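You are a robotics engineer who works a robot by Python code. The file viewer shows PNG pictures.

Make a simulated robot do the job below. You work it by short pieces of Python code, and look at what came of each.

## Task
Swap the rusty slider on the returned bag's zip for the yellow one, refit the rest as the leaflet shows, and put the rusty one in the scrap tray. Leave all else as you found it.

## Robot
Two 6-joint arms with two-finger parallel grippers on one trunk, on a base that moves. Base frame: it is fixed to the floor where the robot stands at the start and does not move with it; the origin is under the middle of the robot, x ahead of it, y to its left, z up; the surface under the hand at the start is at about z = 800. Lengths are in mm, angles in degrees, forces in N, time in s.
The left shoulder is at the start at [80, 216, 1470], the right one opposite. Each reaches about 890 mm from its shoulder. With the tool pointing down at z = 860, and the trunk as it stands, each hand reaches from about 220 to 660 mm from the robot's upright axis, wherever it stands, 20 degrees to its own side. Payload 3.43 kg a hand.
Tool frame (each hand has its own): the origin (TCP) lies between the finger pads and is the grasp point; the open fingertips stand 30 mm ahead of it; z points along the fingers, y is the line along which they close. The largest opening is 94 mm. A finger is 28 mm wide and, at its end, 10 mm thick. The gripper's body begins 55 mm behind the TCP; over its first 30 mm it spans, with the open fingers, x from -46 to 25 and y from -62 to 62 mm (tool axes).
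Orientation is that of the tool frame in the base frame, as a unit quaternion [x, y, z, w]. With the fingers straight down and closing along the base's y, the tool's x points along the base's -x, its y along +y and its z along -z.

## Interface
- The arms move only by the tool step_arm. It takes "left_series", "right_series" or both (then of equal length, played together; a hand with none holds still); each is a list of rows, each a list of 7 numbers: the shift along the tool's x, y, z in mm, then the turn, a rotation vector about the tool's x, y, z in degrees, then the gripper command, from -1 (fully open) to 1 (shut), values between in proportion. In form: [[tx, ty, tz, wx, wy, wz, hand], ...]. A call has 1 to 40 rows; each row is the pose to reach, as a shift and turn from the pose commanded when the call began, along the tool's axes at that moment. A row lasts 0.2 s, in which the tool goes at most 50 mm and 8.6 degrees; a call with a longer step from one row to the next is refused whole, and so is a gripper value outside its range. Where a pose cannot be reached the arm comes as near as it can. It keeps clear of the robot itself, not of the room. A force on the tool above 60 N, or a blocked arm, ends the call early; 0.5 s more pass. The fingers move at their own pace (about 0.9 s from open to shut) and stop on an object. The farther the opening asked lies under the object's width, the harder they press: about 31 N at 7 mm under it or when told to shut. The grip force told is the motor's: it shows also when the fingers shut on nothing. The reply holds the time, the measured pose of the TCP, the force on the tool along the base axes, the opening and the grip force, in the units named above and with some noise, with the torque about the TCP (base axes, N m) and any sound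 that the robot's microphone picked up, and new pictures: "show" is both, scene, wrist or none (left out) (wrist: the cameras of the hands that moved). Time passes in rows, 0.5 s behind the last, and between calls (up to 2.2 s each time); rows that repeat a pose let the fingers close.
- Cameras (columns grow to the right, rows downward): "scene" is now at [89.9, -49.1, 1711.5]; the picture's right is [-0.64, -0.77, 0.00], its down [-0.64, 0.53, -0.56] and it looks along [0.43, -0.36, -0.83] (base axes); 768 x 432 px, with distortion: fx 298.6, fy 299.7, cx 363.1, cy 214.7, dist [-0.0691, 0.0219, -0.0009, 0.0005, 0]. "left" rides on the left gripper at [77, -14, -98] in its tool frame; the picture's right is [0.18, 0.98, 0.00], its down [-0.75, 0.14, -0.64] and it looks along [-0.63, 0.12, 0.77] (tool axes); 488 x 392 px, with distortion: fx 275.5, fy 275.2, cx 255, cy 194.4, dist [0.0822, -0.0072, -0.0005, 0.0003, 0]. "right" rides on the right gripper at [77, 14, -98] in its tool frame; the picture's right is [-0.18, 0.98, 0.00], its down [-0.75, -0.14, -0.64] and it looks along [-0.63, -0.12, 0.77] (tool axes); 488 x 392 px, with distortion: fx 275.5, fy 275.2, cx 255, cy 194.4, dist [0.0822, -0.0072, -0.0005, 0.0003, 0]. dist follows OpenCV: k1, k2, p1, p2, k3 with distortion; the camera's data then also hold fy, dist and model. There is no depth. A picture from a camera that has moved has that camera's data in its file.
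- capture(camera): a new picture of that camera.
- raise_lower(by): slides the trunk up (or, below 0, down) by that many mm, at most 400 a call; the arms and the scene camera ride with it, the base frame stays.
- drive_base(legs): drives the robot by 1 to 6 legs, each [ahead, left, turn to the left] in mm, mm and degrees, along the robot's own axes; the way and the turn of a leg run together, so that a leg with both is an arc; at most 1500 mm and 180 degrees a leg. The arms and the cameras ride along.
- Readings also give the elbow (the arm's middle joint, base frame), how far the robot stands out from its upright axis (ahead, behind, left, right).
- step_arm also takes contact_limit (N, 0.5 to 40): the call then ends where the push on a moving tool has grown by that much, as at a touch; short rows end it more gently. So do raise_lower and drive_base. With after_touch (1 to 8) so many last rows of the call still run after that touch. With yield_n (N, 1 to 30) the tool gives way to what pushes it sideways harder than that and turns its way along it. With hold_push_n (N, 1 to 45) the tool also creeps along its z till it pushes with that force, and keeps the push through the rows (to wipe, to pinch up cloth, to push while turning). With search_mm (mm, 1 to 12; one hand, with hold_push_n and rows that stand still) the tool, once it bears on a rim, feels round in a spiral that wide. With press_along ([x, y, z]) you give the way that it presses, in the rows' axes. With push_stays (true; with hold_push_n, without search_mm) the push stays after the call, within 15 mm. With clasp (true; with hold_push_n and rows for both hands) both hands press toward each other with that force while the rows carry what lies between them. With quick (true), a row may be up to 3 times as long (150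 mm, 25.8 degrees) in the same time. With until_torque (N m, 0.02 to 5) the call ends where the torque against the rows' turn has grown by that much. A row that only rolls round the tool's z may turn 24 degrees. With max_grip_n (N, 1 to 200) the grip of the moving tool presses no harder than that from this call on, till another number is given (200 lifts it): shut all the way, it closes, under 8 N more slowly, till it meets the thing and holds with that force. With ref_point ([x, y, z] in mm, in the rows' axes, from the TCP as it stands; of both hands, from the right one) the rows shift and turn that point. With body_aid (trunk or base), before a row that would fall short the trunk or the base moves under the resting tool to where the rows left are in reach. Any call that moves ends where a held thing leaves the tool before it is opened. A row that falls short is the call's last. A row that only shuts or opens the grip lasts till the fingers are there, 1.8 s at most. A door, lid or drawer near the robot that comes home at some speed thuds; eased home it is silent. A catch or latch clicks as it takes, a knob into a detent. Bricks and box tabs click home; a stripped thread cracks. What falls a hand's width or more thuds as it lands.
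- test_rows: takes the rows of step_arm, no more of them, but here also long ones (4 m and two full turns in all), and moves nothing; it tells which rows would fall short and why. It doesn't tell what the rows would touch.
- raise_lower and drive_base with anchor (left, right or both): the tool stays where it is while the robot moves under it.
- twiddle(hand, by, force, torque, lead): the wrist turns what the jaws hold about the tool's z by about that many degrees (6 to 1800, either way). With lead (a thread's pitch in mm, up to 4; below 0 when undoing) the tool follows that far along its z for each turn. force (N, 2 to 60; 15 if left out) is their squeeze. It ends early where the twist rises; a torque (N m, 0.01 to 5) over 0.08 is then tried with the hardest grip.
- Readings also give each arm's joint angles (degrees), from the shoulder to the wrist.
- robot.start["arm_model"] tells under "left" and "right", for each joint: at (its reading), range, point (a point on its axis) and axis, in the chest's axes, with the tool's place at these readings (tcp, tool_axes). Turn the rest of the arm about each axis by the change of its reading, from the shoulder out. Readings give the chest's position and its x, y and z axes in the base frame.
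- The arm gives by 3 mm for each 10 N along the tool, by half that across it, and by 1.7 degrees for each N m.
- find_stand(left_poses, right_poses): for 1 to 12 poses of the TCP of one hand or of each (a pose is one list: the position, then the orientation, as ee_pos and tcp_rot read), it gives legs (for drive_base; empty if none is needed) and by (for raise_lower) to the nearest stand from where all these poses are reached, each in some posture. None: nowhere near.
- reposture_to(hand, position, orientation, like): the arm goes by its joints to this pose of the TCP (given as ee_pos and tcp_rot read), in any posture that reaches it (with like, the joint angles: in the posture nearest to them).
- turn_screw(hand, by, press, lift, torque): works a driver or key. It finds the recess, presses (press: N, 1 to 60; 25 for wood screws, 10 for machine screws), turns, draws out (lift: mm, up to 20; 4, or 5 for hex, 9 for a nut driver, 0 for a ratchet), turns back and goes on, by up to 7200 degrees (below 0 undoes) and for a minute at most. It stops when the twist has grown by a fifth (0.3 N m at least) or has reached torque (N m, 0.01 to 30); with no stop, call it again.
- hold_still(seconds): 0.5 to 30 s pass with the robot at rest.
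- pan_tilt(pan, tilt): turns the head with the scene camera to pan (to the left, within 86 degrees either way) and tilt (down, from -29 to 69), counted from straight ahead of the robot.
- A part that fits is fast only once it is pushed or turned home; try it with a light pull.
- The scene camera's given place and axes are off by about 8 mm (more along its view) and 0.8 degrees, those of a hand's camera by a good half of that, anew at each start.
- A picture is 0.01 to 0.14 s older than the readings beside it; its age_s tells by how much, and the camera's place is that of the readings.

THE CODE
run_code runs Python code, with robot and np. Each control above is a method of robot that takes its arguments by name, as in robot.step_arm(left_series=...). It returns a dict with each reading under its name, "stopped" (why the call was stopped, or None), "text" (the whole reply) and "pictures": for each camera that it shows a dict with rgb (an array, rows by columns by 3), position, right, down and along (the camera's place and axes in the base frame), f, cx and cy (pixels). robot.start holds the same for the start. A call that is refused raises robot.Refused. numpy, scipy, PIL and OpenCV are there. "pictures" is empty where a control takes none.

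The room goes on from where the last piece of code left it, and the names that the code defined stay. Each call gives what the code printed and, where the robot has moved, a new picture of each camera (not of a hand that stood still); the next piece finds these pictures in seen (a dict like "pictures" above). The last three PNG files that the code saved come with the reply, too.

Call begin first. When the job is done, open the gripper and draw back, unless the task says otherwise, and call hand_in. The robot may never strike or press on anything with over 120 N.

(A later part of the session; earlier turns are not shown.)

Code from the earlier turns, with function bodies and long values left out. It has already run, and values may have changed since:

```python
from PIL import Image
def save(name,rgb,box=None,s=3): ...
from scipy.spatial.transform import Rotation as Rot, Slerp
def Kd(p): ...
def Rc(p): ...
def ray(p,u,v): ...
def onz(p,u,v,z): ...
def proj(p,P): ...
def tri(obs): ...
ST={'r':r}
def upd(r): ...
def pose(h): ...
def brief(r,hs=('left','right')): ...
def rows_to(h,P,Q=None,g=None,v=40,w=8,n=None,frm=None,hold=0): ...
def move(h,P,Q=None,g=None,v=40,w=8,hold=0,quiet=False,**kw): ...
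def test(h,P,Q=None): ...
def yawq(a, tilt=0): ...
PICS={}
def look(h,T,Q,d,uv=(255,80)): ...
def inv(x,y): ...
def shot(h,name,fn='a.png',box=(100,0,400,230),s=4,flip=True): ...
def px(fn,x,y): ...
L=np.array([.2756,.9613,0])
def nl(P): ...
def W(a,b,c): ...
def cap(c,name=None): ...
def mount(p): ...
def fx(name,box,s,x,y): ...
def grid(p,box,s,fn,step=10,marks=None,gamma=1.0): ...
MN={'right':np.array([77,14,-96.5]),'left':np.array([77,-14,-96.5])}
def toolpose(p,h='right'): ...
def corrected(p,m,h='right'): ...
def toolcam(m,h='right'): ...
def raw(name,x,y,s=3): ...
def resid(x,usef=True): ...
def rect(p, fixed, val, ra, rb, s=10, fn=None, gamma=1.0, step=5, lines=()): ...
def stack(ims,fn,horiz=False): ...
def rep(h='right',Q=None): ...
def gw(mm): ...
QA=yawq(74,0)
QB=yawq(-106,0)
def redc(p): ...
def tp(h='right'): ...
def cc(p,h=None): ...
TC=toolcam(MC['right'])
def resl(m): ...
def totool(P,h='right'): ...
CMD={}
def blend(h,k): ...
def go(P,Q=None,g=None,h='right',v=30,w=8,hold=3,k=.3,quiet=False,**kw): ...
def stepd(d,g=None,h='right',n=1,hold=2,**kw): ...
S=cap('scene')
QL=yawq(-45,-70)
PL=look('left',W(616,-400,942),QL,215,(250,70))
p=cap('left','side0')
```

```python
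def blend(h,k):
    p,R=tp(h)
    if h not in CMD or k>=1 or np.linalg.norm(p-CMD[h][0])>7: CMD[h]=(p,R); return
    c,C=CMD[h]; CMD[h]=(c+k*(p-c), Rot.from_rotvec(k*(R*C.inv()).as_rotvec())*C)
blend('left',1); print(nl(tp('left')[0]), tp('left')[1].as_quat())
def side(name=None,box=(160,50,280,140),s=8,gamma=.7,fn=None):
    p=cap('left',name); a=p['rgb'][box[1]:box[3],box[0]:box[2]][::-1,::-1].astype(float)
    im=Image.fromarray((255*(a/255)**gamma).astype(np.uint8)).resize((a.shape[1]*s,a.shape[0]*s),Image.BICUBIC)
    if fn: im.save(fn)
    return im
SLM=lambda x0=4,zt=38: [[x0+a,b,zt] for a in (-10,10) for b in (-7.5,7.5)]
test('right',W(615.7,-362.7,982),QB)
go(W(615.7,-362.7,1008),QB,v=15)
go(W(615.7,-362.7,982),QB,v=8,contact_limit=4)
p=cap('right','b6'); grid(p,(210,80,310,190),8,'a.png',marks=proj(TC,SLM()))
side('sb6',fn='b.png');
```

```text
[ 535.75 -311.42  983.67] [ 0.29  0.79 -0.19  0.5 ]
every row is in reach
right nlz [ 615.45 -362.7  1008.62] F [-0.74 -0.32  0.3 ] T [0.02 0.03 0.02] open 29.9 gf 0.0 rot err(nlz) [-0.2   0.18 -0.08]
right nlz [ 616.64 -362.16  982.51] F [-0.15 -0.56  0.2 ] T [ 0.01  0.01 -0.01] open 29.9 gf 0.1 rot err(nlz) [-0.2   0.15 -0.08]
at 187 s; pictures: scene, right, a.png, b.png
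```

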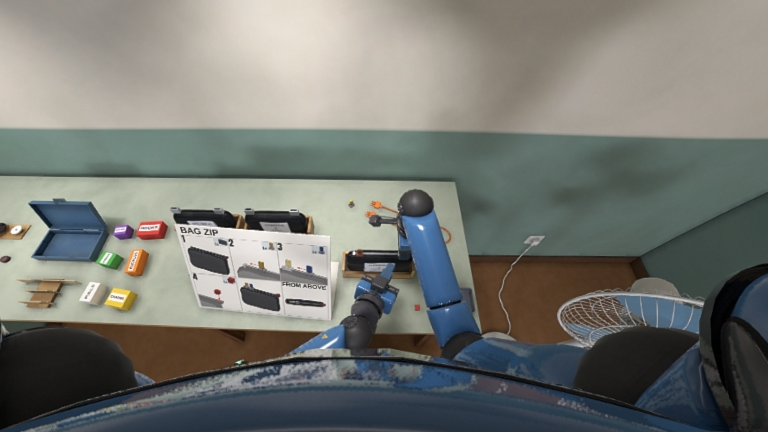

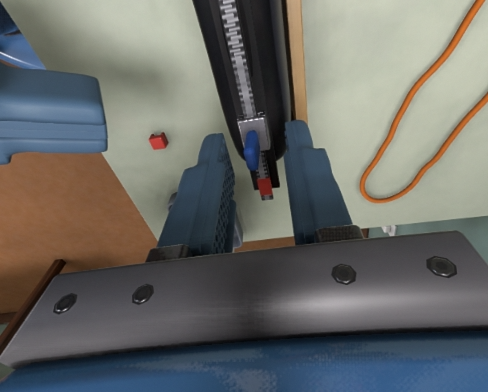

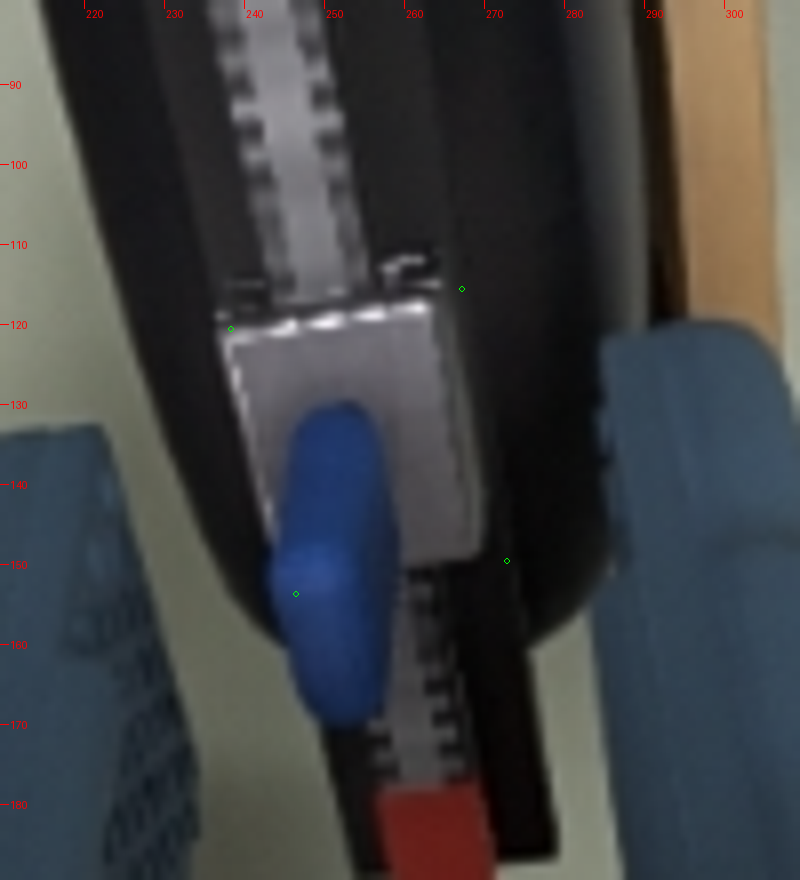

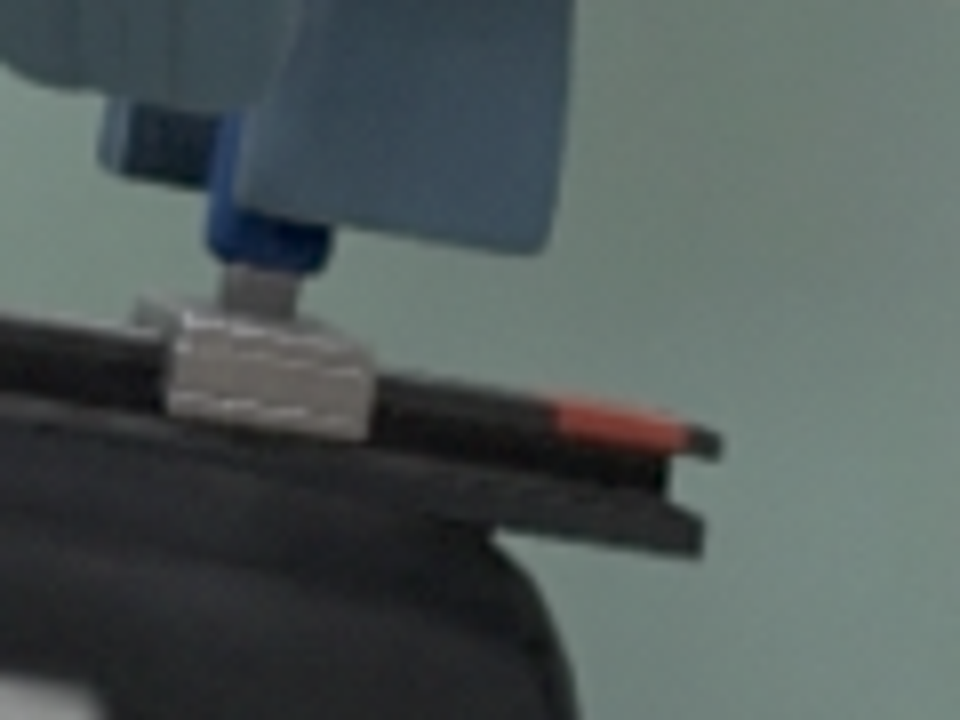

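```python
stepd((-1,0,0)); stepd((0,0,0),g=gw(14)); stepd((0,0,0),g=1,hold=3); rep('right',QB)
REF={}; ims=[]; ims2=[]
for i,d in enumerate([20,20,10,5,5,5]):
    r=stepd((0,-d,0),n=max(2,d//4),hold=3,contact_limit=5); REF[i]=rep('right',QB)
    ims.append(grid(cap('right',f'ref{i}'),(225,70,285,150),4,None)); ims2.append(side(f'sref{i}',box=(165,60,255,125),s=5))
    if r['stopped']: break
stack(ims,'a.png',True); stack(ims2[:3],'t1.png',True); stack(ims2[3:],'t2.png',True); stack([Image.open('t1.png'),Image.open('t2.png')],'b.png')
import os; os.remove('t1.png'); os.remove('t2.png')
```

```text
right nlz [ 615.9  -362.9   982.73] F [-0.45 -0.23  0.3 ] T [ 0.    0.02 -0.02] open 4.9 gf 31.1 rot err(nlz) [-0.14  0.15 -0.07]
right nlz [ 614.65 -381.6   982.56] F [-0.63  0.75  3.4 ] T [ 0.06 -0.   -0.03] open 4.9 gf 30.9 rot err(nlz) [-0.07  0.03 -0.01]
right nlz [ 614.83 -401.85  982.14] F [-0.08  1.02  0.4 ] T [-0.02 -0.02  0.01] open 4.9 gf 31.2 rot err(nlz) [-0.1   0.12 -0.11]
right nlz [ 614.71 -412.93  982.25] F [0.08 1.17 3.3 ] T [0.04 0.   0.03] open 4.9 gf 30.7 rot err(nlz) [-0.06  0.06 -0.08]
right nlz [ 615.21 -417.03  982.17] F [-0.78  0.92  0.9 ] T [0.   0.03 0.01] open 4.9 gf 30.6 rot err(nlz) [-0.12  0.12 -0.05]
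right nlz [ 615.43 -422.17  981.53] F [ 0.37 -0.21  0.2 ] T [-0.01 -0.    0.  ] open 4.9 gf 31.3 rot err(nlz) [-0.13  0.1  -0.07]
right nlz [ 616.09 -427.34  982.87] F [-0.41 -0.74 -0.5 ] T [ 0.01 -0.03  0.  ] open 4.9 gf 31.4 rot err(nlz) [-0.12  0.12 -0.04]
at 199 s; pictures: scene, right, a.png, b.png
```

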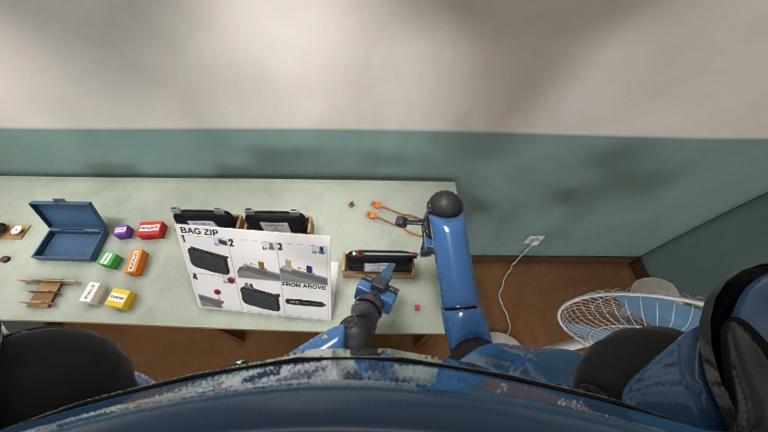

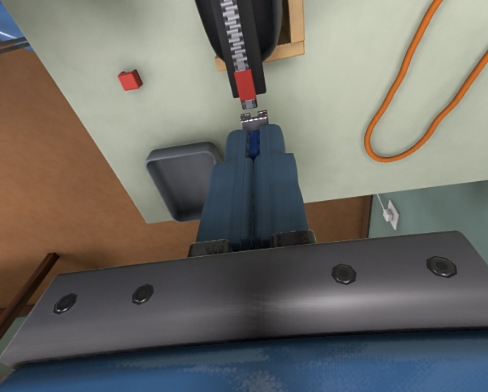

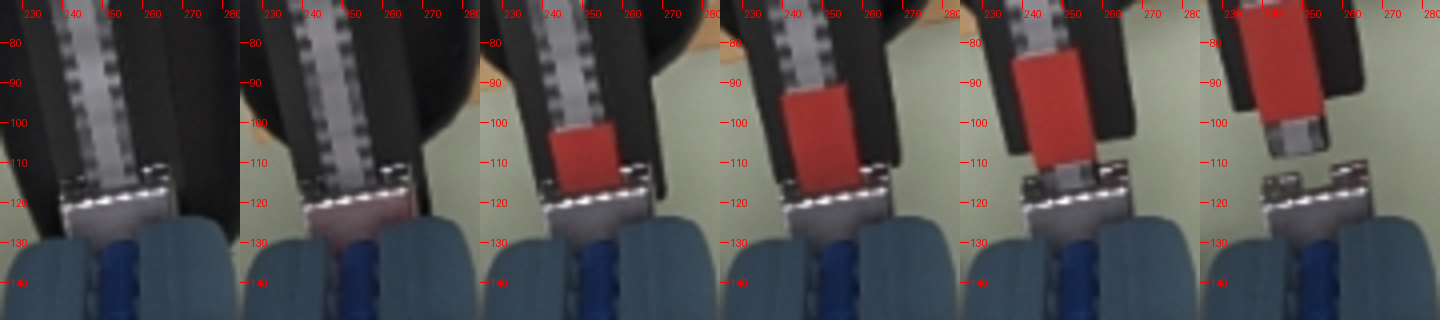

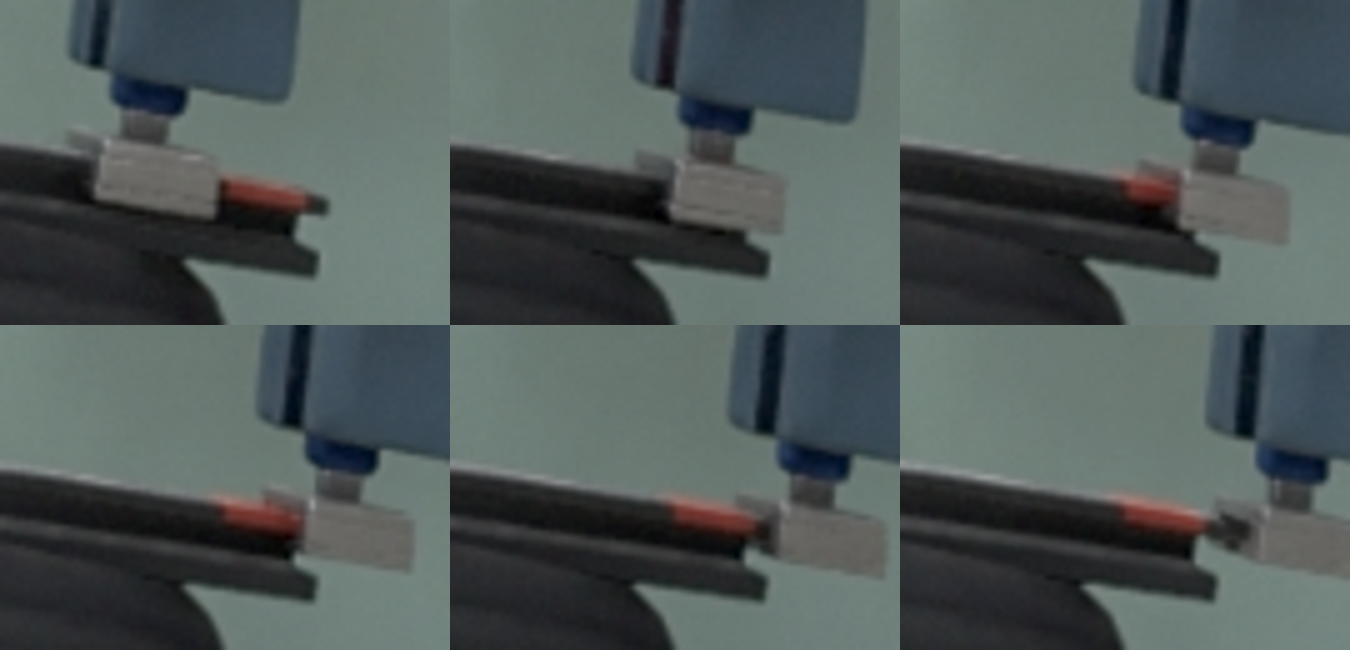

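```python
grid(PICS['ref5'],(225,85,285,140),14,'a.png',gamma=.8)
go(W(616,-450,985),QB,v=10,quiet=True)
test('right',W(655,-530,985),QB)
go(W(655,-530,985),QB,v=25,quiet=True)
test('right',W(655,-530,845),QB)
go(W(655,-530,862),QB,v=20,contact_limit=5)
def touchdown(maxn=14,st=1.2,thr=1.8,Q=None):
    for i in range(maxn):
        r=stepd((0,0,-st),n=1,hold=3)
        if r['right_force'][2]>thr: break
    return rep('right',Q)
stepd((0,0,-8),n=2,contact_limit=3)
BT=touchdown(Q=QB)
p=cap('right','blue_down'); grid(p,(215,85,295,165),10,'b.png');
```

```text
every row is in reach
every row is in reach
right nlz [ 653.46 -532.8   861.8 ] F [0.44 0.65 0.  ] T [-0.01  0.02  0.04] open 4.9 gf 31.1 rot err(nlz) [-0.14  0.11 -0.08]
right nlz [ 654.17 -531.07  849.11] F [-0.4  0.3  2.2] T [-0.02  0.03 -0.01] open 4.9 gf 30.6 rot err(nlz) [-0.19  0.09 -0.07]
at 214 s; pictures: scene, right, a.png, b.png
```

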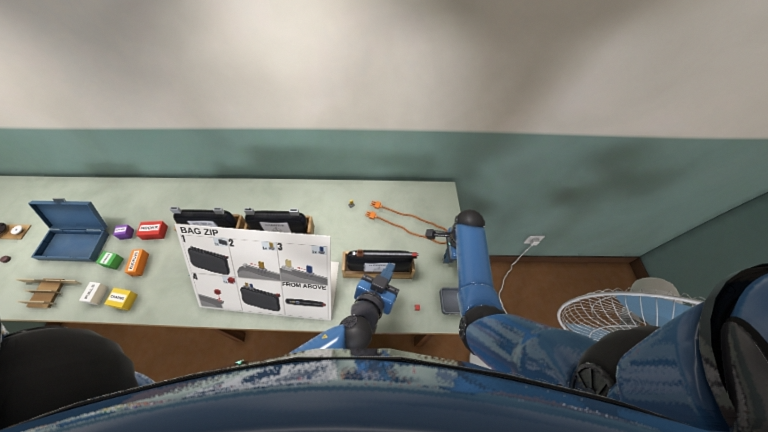

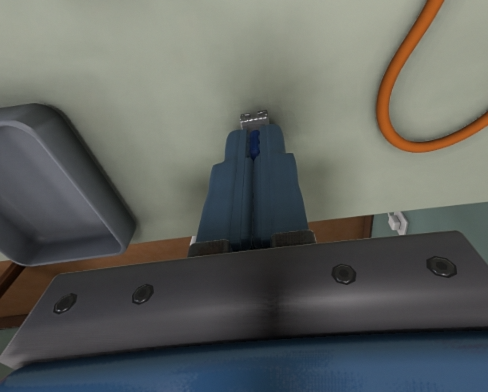

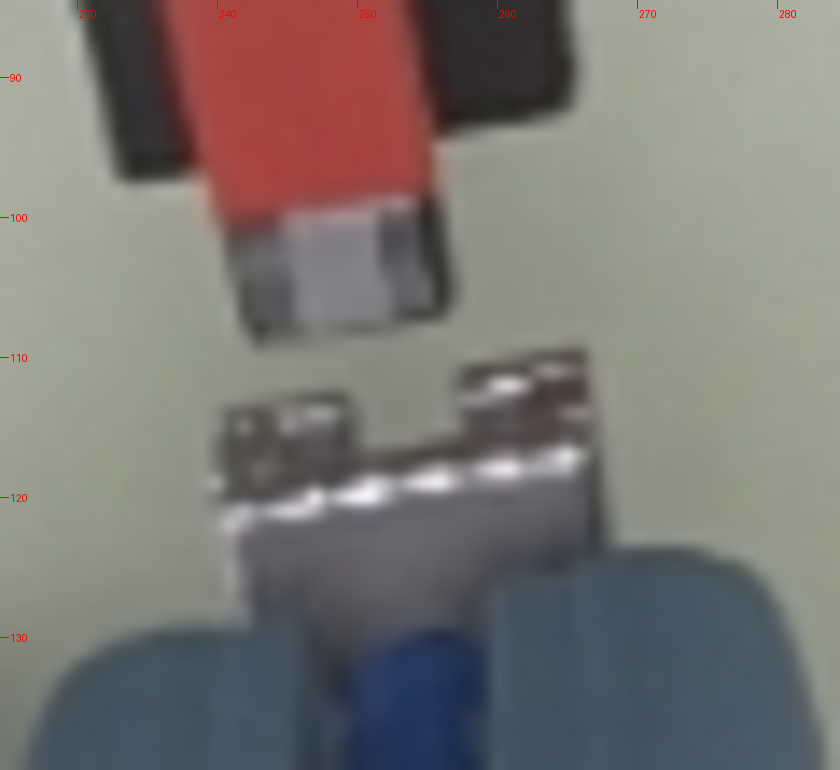

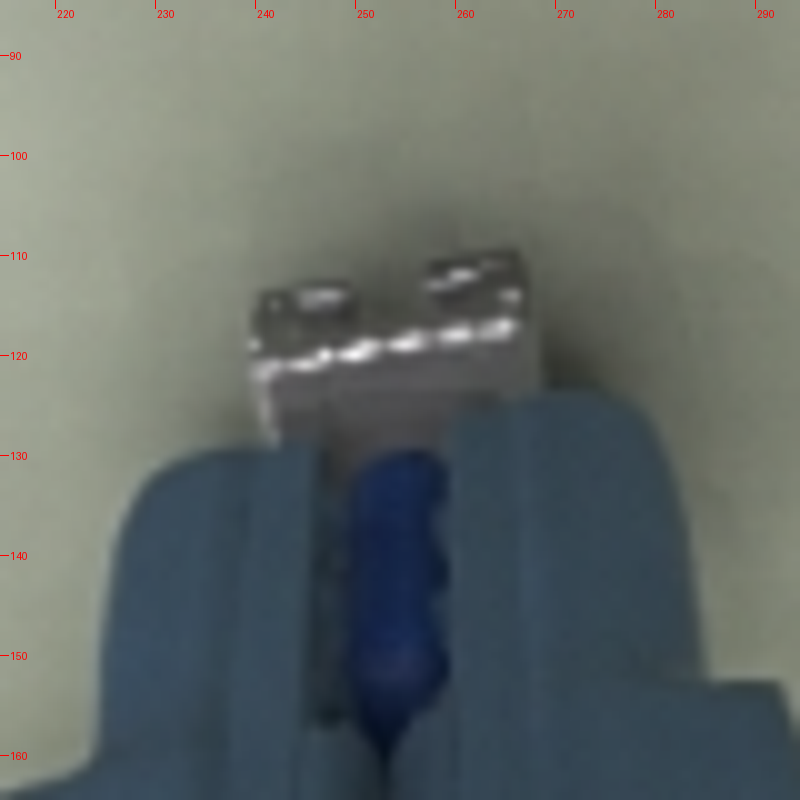

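```python
r=upd(robot.hold_still(seconds=1)); print(r['right_force'])
if r['right_force'][2]>1:
    stepd((0,0,0),g=gw(10),hold=2); stepd((0,0,0),g=gw(30),hold=3); BT=rep('right',QB)
    p=cap('right','blue_rel'); a=grid(p,(210,80,310,190),6,None,marks=proj(TC,SLM()))
    go(W(654,-531,900),QB,v=12); p=cap('right','blue_rest'); stack([a,grid(p,(210,40,310,150),6,None)],'a.png',True)
    go(W(640,-500,1020),QB)
```

```text
[-0.4, 0.8, 3.7]
right nlz [ 656.27 -531.55  845.98] F [0.41 0.01 0.3 ] T [-0.01 -0.01  0.  ] open 29.8 gf 0.2 rot err(nlz) [ 0.3   0.08 -0.16]
right nlz [ 655.34 -529.91  899.56] F [ 0.29 -1.37  0.  ] T [-0.01 -0.01 -0.02] open 29.8 gf 0.0 rot err(nlz) [ 0.31  0.1  -0.16]
right nlz [ 641.19 -500.85 1018.96] F [-1.  -0.5  0. ] T [-0.02 -0.05 -0.02] open 29.8 gf 0.1 rot err(nlz) [ 0.31 -0.08 -0.16]
at 221 s; pictures: scene, right, a.png
```

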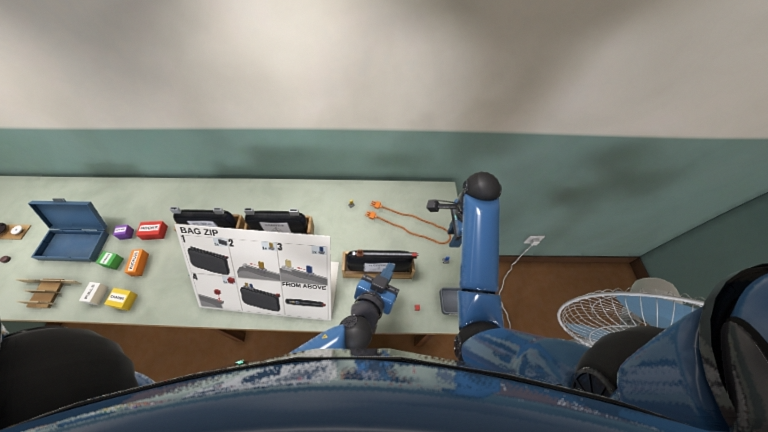

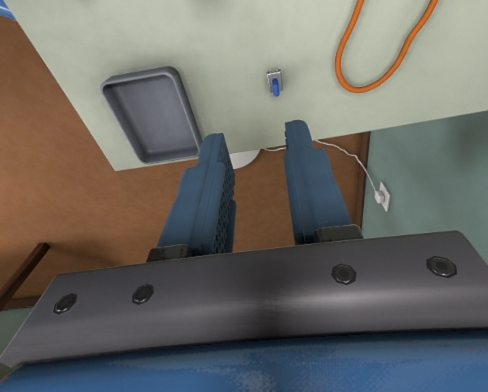

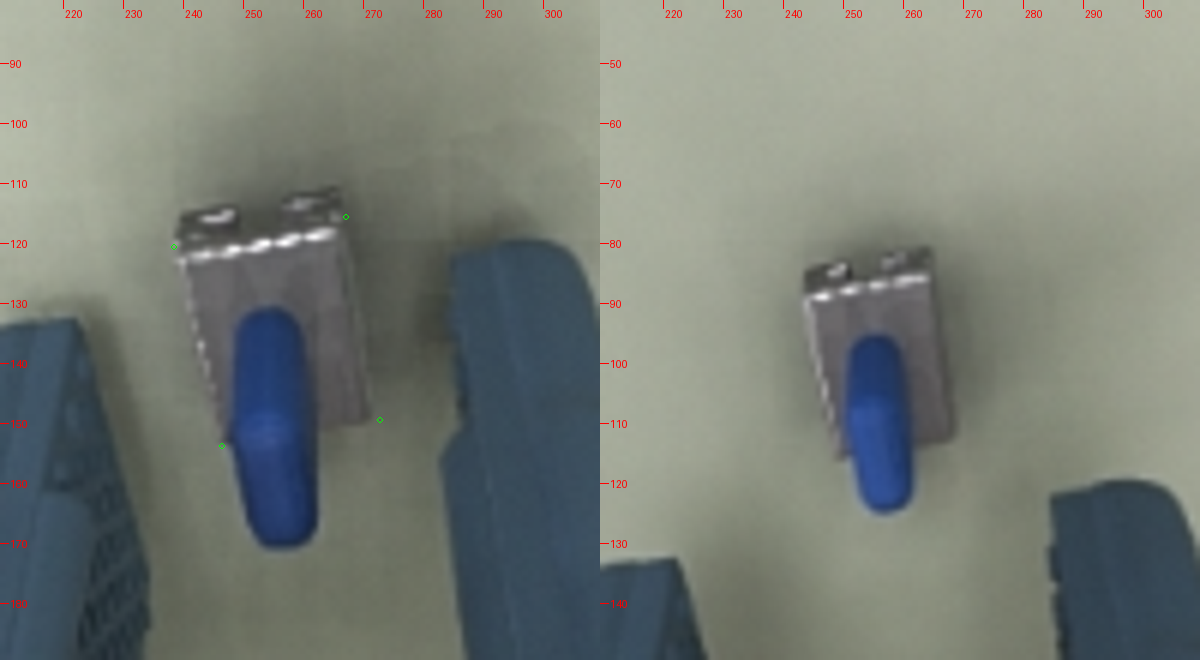

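```python
go(W(640,-500,1020),yawq(-16,0),quiet=True)
go(W(616,-480,1020),QA)
test('right',W(616,-236,1015),QA); test('right',W(616,-236,981),QA)
```

```text
right nlz [ 613.98 -478.99 1020.75] F [ 0.32 -0.01  0.1 ] T [ 0.03 -0.01 -0.01] open 29.8 gf 0.0 rot err(nlz) [ 0.16 -0.12  0.05]
every row is in reach
every row is in reach
at 227 s; pictures: scene, right
```

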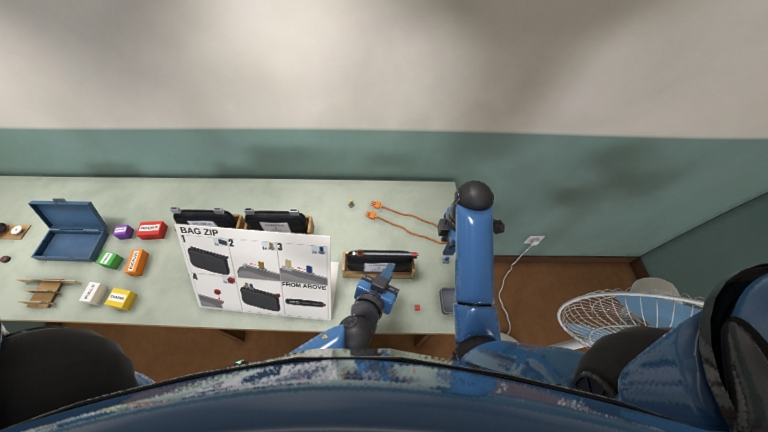

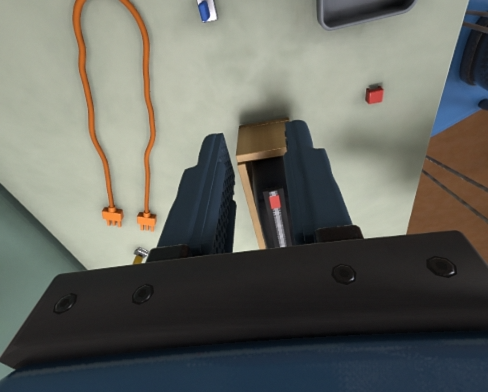

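```python
go(W(616,-280,1015),QA,v=25)
go(W(616,-237,1008),QA,v=10,contact_limit=4)
go(W(616,-237,981),QA,v=8,contact_limit=4)
p=cap('right','u1'); grid(p,(210,100,310,210),8,'a.png',marks=proj(TC,SLM(-4,37)))
S=cap('scene'); save('b.png',S['rgb'],(290,170,520,340),5)
```

```text
right nlz [ 617.67 -281.48 1016.72] F [-0.75 -0.63  0.  ] T [ 0.04  0.   -0.02] open 29.8 gf 0.0 rot err(nlz) [ 0.16 -0.17  0.01]
right nlz [ 614.84 -237.1  1007.77] F [ 0.56 -0.15 -0.6 ] T [ 0.03  0.03 -0.02] open 29.8 gf 0.0 rot err(nlz) [ 0.17 -0.13  0.03]
right nlz [ 615.18 -235.85  979.36] F [ 0.12 -0.07  0.8 ] T [0.01 0.01 0.  ] open 29.8 gf 0.0 rot err(nlz) [ 0.16 -0.15 -0.  ]
at 234 s; pictures: scene, right, a.png, b.png
```

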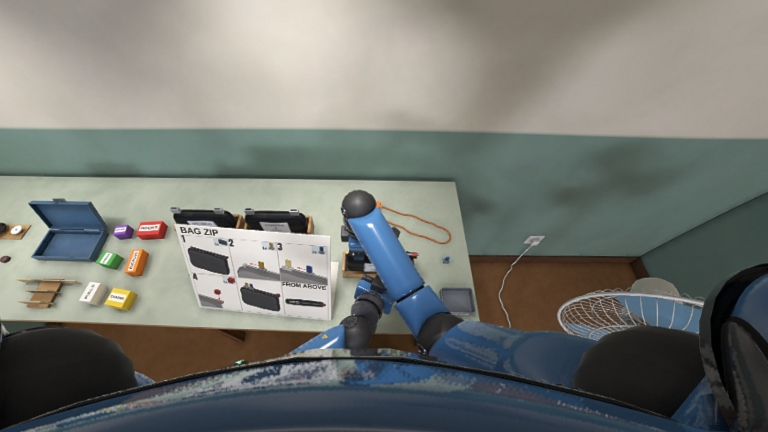

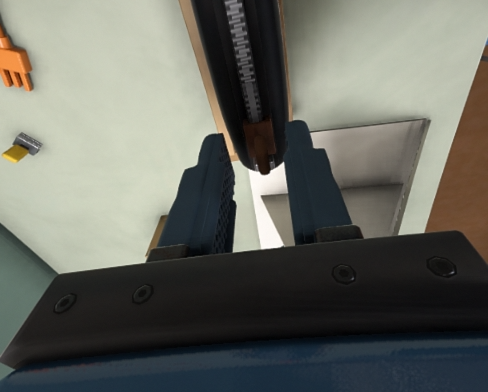

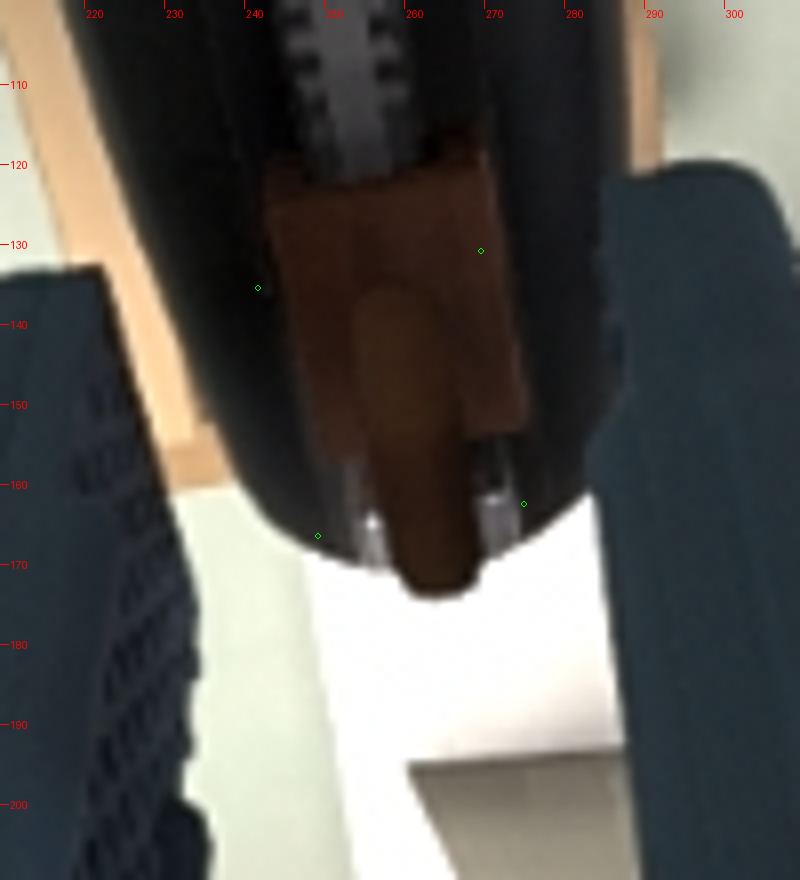

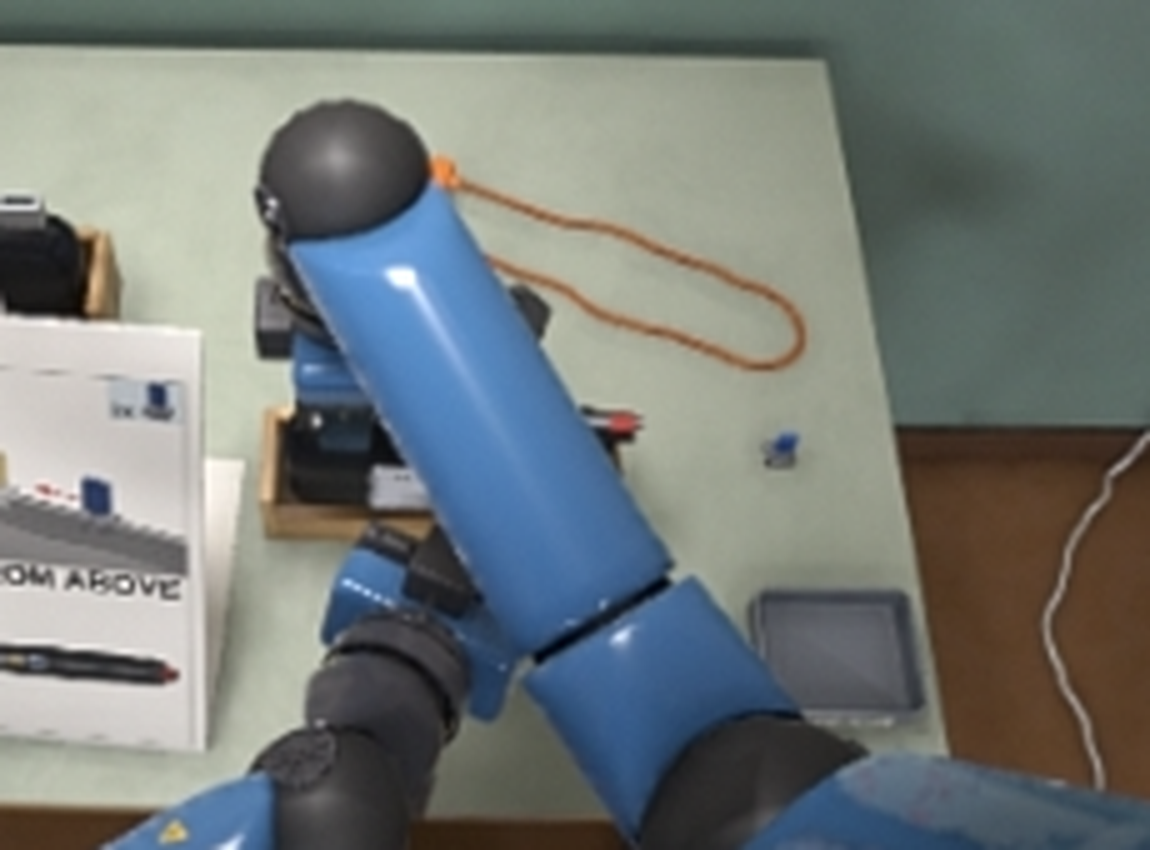

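```python
stepd((-1,0,0.5)); stepd((0,0,0),g=gw(14)); stepd((0,0,0),g=1,hold=3); rep('right',QA)
for i in range(10):
    r=stepd((-.1,-20,0),n=5,hold=2,contact_limit=5); t,_=rep('right',QA)
    if r['stopped'] or t@L<-428: break
side('su',fn='a.png');
```

```text
right nlz [ 614.67 -237.17  981.18] F [-0.23 -0.27  0.5 ] T [ 0.04 -0.03  0.01] open 5.1 gf 30.5 rot err(nlz) [ 0.17 -0.14 -0.01]
right nlz [ 614.12 -256.67  980.68] F [0.51 0.04 1.  ] T [-0.01  0.01 -0.01] open 5.1 gf 31.1 rot err(nlz) [ 0.18 -0.12  0.05]
right nlz [ 614.19 -276.89  980.  ] F [ 0.14 -0.48  0.2 ] T [-0.02  0.03  0.02] open 5.1 gf 31.7 rot err(nlz) [ 0.18 -0.18  0.01]
right nlz [ 613.58 -296.64  981.4 ] F [-0.23 -0.27  0.6 ] T [-0.01  0.01 -0.01] open 5.1 gf 31.4 rot err(nlz) [ 0.19 -0.17  0.04]
right nlz [ 615.59 -316.93  980.56] F [0.27 0.49 0.6 ] T [-0.03  0.02  0.03] open 5.1 gf 31.0 rot err(nlz) [ 0.08 -0.16  0.  ]
right nlz [ 614.29 -337.93  981.01] F [0.08 0.44 0.8 ] T [-0.01 -0.03  0.02] open 5.1 gf 30.9 rot err(nlz) [ 0.15 -0.17  0.06]
right nlz [ 614.85 -358.01  980.35] F [-0.29 -0.08  0.9 ] T [0.02 0.01 0.  ] open 5.1 gf 30.8 rot err(nlz) [ 0.18 -0.17 -0.01]
right nlz [ 614.97 -377.95  980.65] F [-0.49 -0.45  0.9 ] T [0.   0.02 0.02] open 5.1 gf 31.1 rot err(nlz) [ 0.14 -0.19  0.02]
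right nlz [ 614.59 -397.26  980.88] F [0.33 1.03 0.  ] T [-0.02  0.   -0.01] open 5.1 gf 31.2 rot err(nlz) [ 0.14 -0.15  0.07]
right nlz [ 614.74 -416.34  981.03] F [-0.08 -1.17 -0.8 ] T [-0.   -0.03 -0.01] open 5.1 gf 30.5 rot err(nlz) [ 0.17 -0.16  0.03]
right nlz [ 611.24 -437.3   981.32] F [0.51 0.04 0.3 ] T [-0.04 -0.    0.03] open 5.1 gf 31.0 rot err(nlz) [ 0.17 -0.12  0.01]
at 253 s; pictures: scene, right, a.png
```

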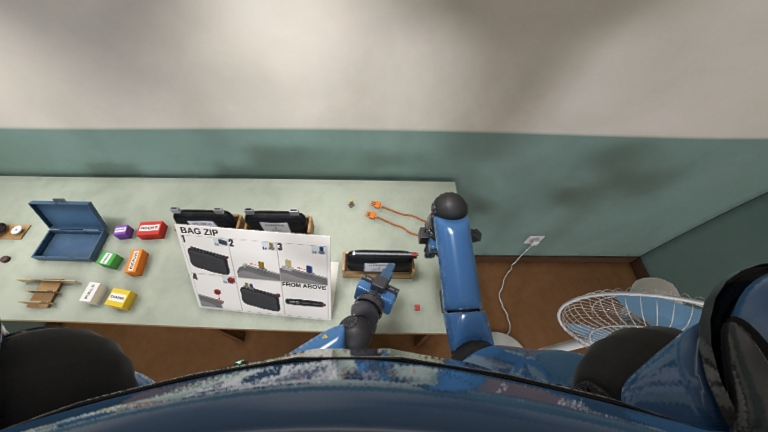

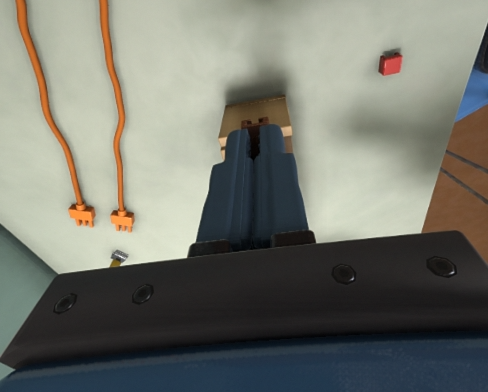

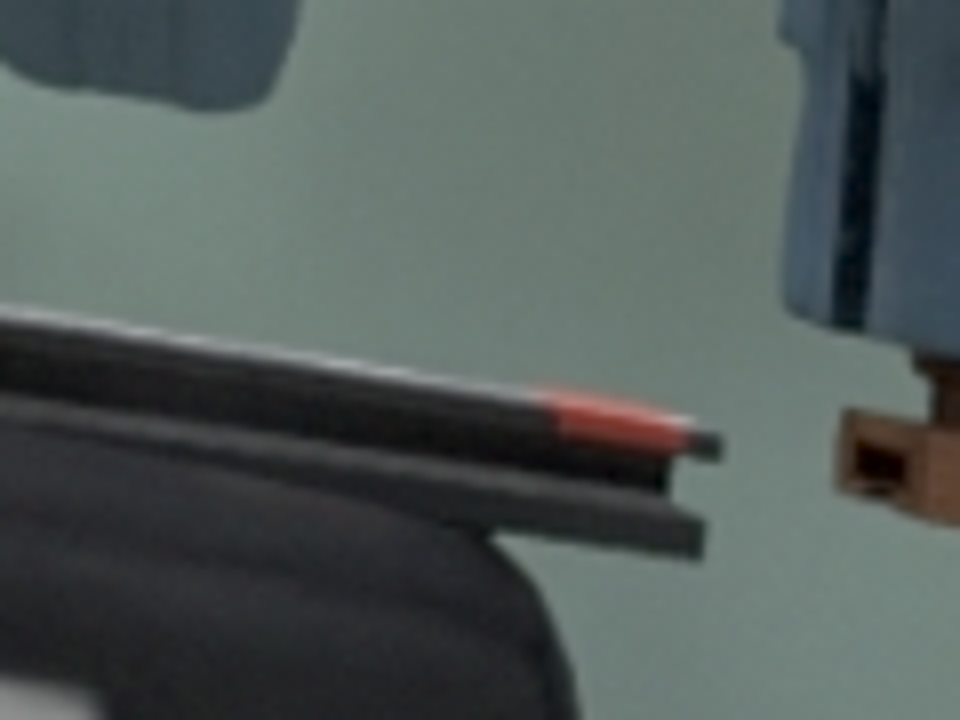

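```python
go(W(525,-520,960),QA,v=25,quiet=True)
go(W(520,-600,960),QA,v=25)
p=cap('right','tray1')
rect(cc(p),'z',820,(-470,-630),(600,440),s=5,step=10,fn='a.png');
```

```text
right nlz [ 518.05 -598.42  959.68] F [ 0.47 -0.18 -0.3 ] T [ 0.   -0.01  0.03] open 5.1 gf 31.5 rot err(nlz) [ 0.17 -0.15  0.04]
at 256 s; pictures: scene, right, a.png
```

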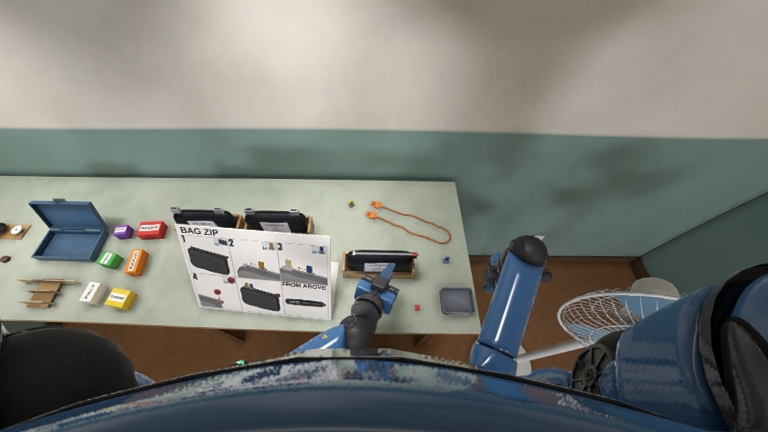

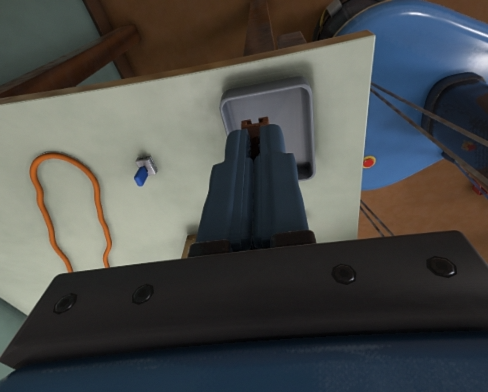

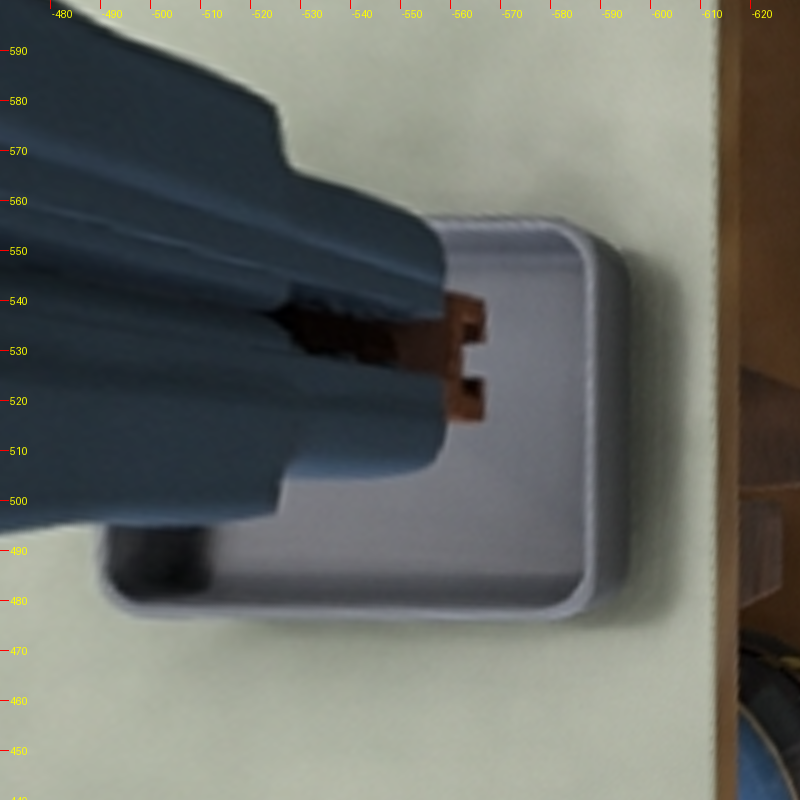

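```python
test('right',W(517,-541,848),QA)
go(W(517,-541,900),QA,v=20,quiet=True)
go(W(517,-541,860),QA,v=8,contact_limit=3)
touchdown(Q=QA,st=1.5)
r=upd(robot.hold_still(seconds=.6)); print(r['right_force'])
if r['right_force'][2]>1:
    stepd((0,0,0),g=gw(10),hold=2); stepd((0,0,0),g=gw(30),hold=3)
    go(W(517,-541,930),QA,v=12); p=shot('right','tray2','a.png')
```

```text
every row is in reach
right nlz [ 519.17 -541.72  860.27] F [-0.48 -0.14  0.2 ] T [-0.02 -0.01 -0.01] open 5.1 gf 31.2 rot err(nlz) [-0.15  0.04 -0.05]
right nlz [ 517.57 -541.68  849.85] F [-0.56  0.88  5.7 ] T [-0.01 -0.01  0.02] open 5.1 gf 31.0 rot err(nlz) [-0.2   0.01 -0.02]
[0.0, 0.1, 5.7]
right nlz [ 516.82 -541.29  929.49] F [-0.7  -0.82  0.  ] T [-0.02  0.   -0.01] open 29.8 gf 0.1 rot err(nlz) [-0.13  0.17 -0.01]
at 273 s; pictures: scene, right, a.png
```

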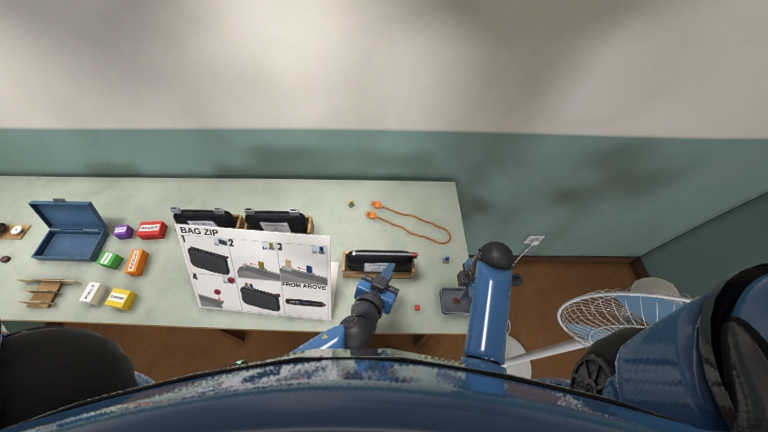

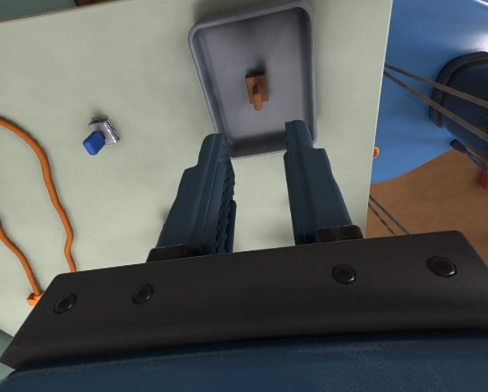

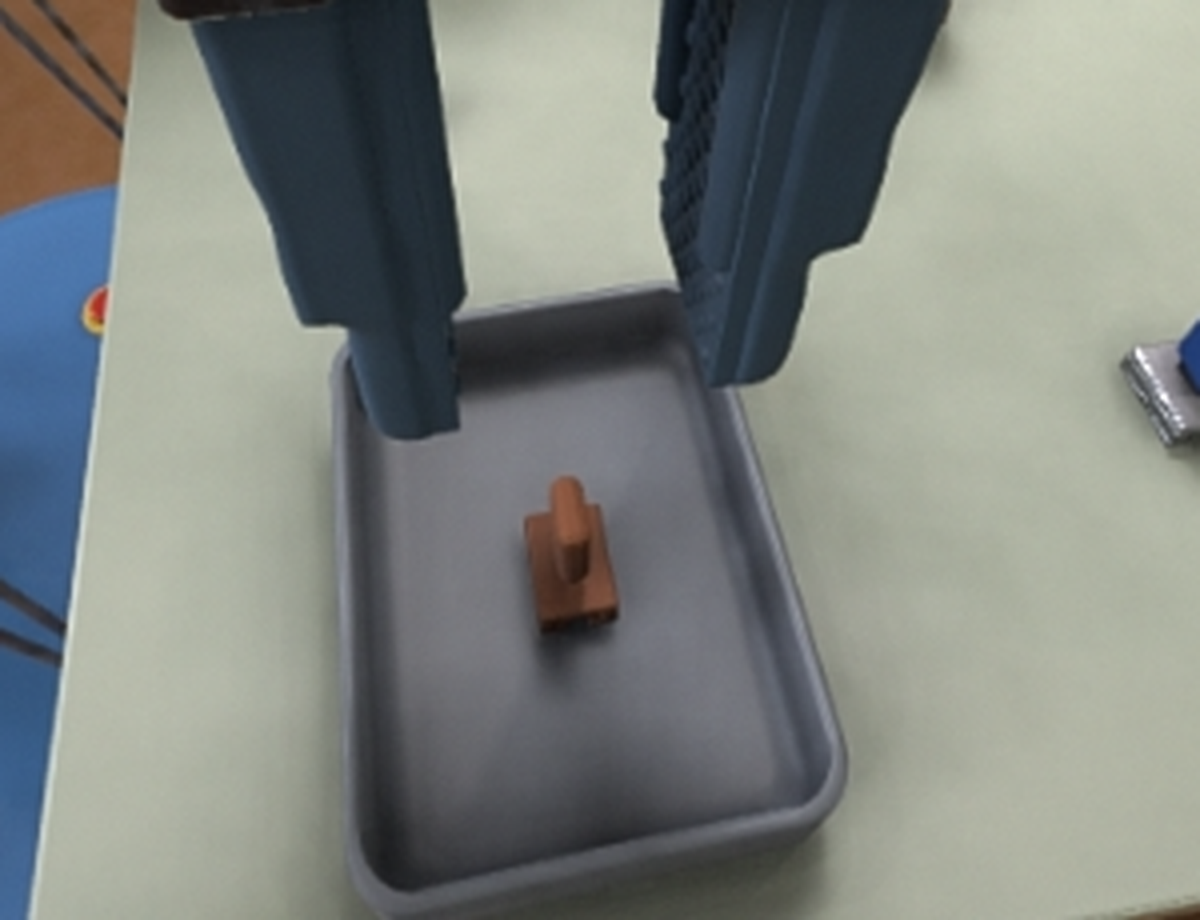

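```python
stack([rect(cc(PICS[k]),'z',809,(-165,-225),(910,850),s=8,step=10) for k in ('u1','b1','sl1')],'a.png',True)
go(W(600,-480,1030),QA,quiet=True)
def quat(Q): return [float(x) for x in Q.as_quat()]
for yw in (-66,114):
  print(robot.find_stand(right_poses=[[float(x) for x in W(878,-196,z)]+quat(yawq(yw)) for z in (845,950)])['text'])
```

```text
legs: [[75.0, 75.0, 0.0], [0.0, 0.0, 60.0]]
by: -100.0
legs: [[75.0, 75.0, 0.0], [0.0, 0.0, 60.0]]
by: -100.0
at 275 s; pictures: scene, right, a.png
```

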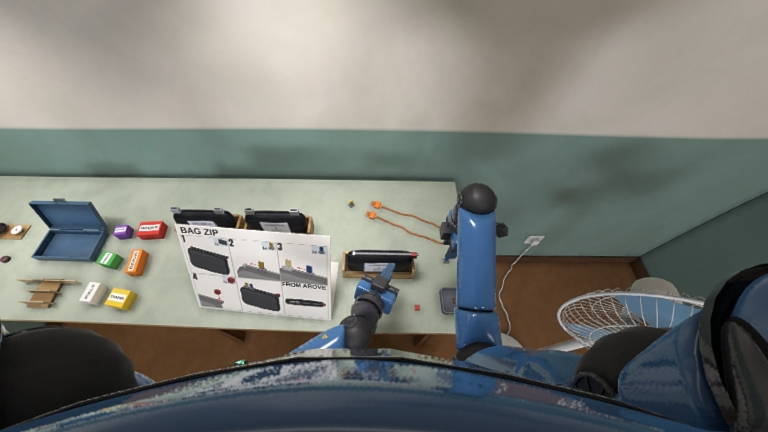

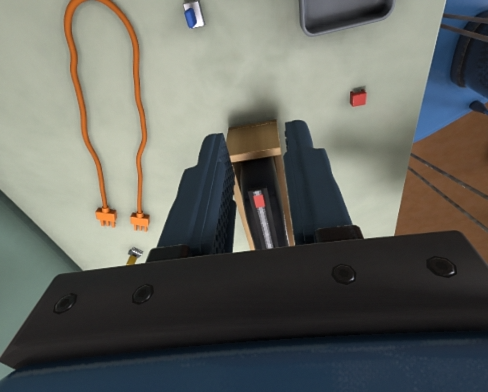

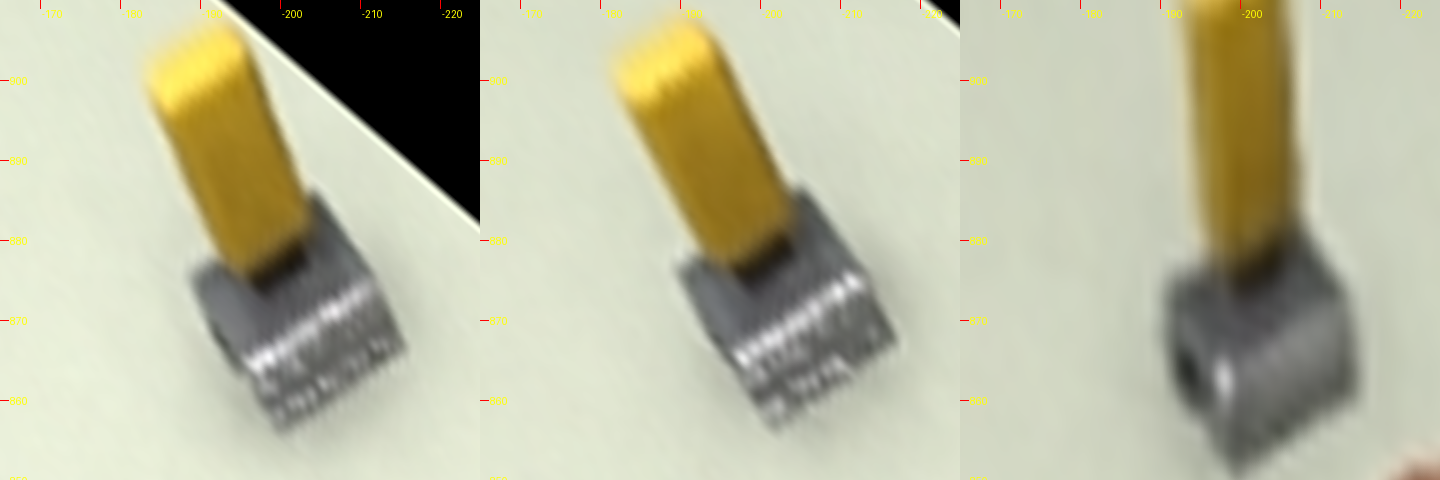

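```python
LSIDE=tp('left'); print(nl(LSIDE[0]))
S=cap('scene')
for uv,z in [((312,216),870),((312,228),870),((303,207),930)]: print(nl(onz(S,*uv,z)))
test('left',W(450,-200,1020),yawq(-40,-55))
go(W(450,-200,1020),yawq(-40,-55),h='left',v=20)
test('left',W(400,-40,1030),yawq(-16,-16))
go(W(400,-40,1030),yawq(-16,-16),h='left',v=25)
test('left',W(400,60,1030),yawq(-16,-16))
go(W(400,60,1030),yawq(-16,-16),h='left',v=25)
QY=yawq(-71)
go(W(660,-480,1030),yawq(0),quiet=True)
go(W(700,-420,1030),QY)
```

```text
[ 535.44 -311.62  983.83]
[797.15 -57.71 870.  ]
[749.87 -63.07 870.  ]
[793.97 -37.13 930.  ]
every row is in reach
left nlz [ 449.81 -198.57 1020.53] F [-0.58 -0.17  0.  ] T [0.01 0.01 0.01] open 0.0 gf 0.7 rot err(nlz) [-0.04 -0.11 -0.03]
every row is in reach
left nlz [ 400.3   -40.47 1032.12] F [ 0.25 -0.14  0.3 ] T [0.01 0.01 0.02] open 0.0 gf 0.6 rot err(nlz) [-0.09 -0.15  0.06]
left hand would fall short: row 2, 3 (row 2: the arm would meet the robot's body; short by 26.0 mm and 0.0 degrees; no clear posture reaches the last pose from here; it does with the base 0.0 mm ahead and 100.0 to the left; it does with the tool turned by [25.0, 15.0, 6.0] degrees about the base axes; with body_aid the robot looks for a place from which the rows are in reach)
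left nlz [ 401.32   -2.24 1030.81] F [0.11 0.34 0.1 ] T [0.   0.   0.02] open 0.0 gf 0.6 rot err(nlz) [-0.14 -0.11 -0.03]
right nlz [ 700.11 -419.   1030.37] F [-0.08 -0.44  0.1 ] T [ 0.   -0.07  0.  ] open 29.8 gf 0.1 rot err(nlz) [-0.11  0.12 -0.01]
at 285 s; pictures: scene, right, left
```

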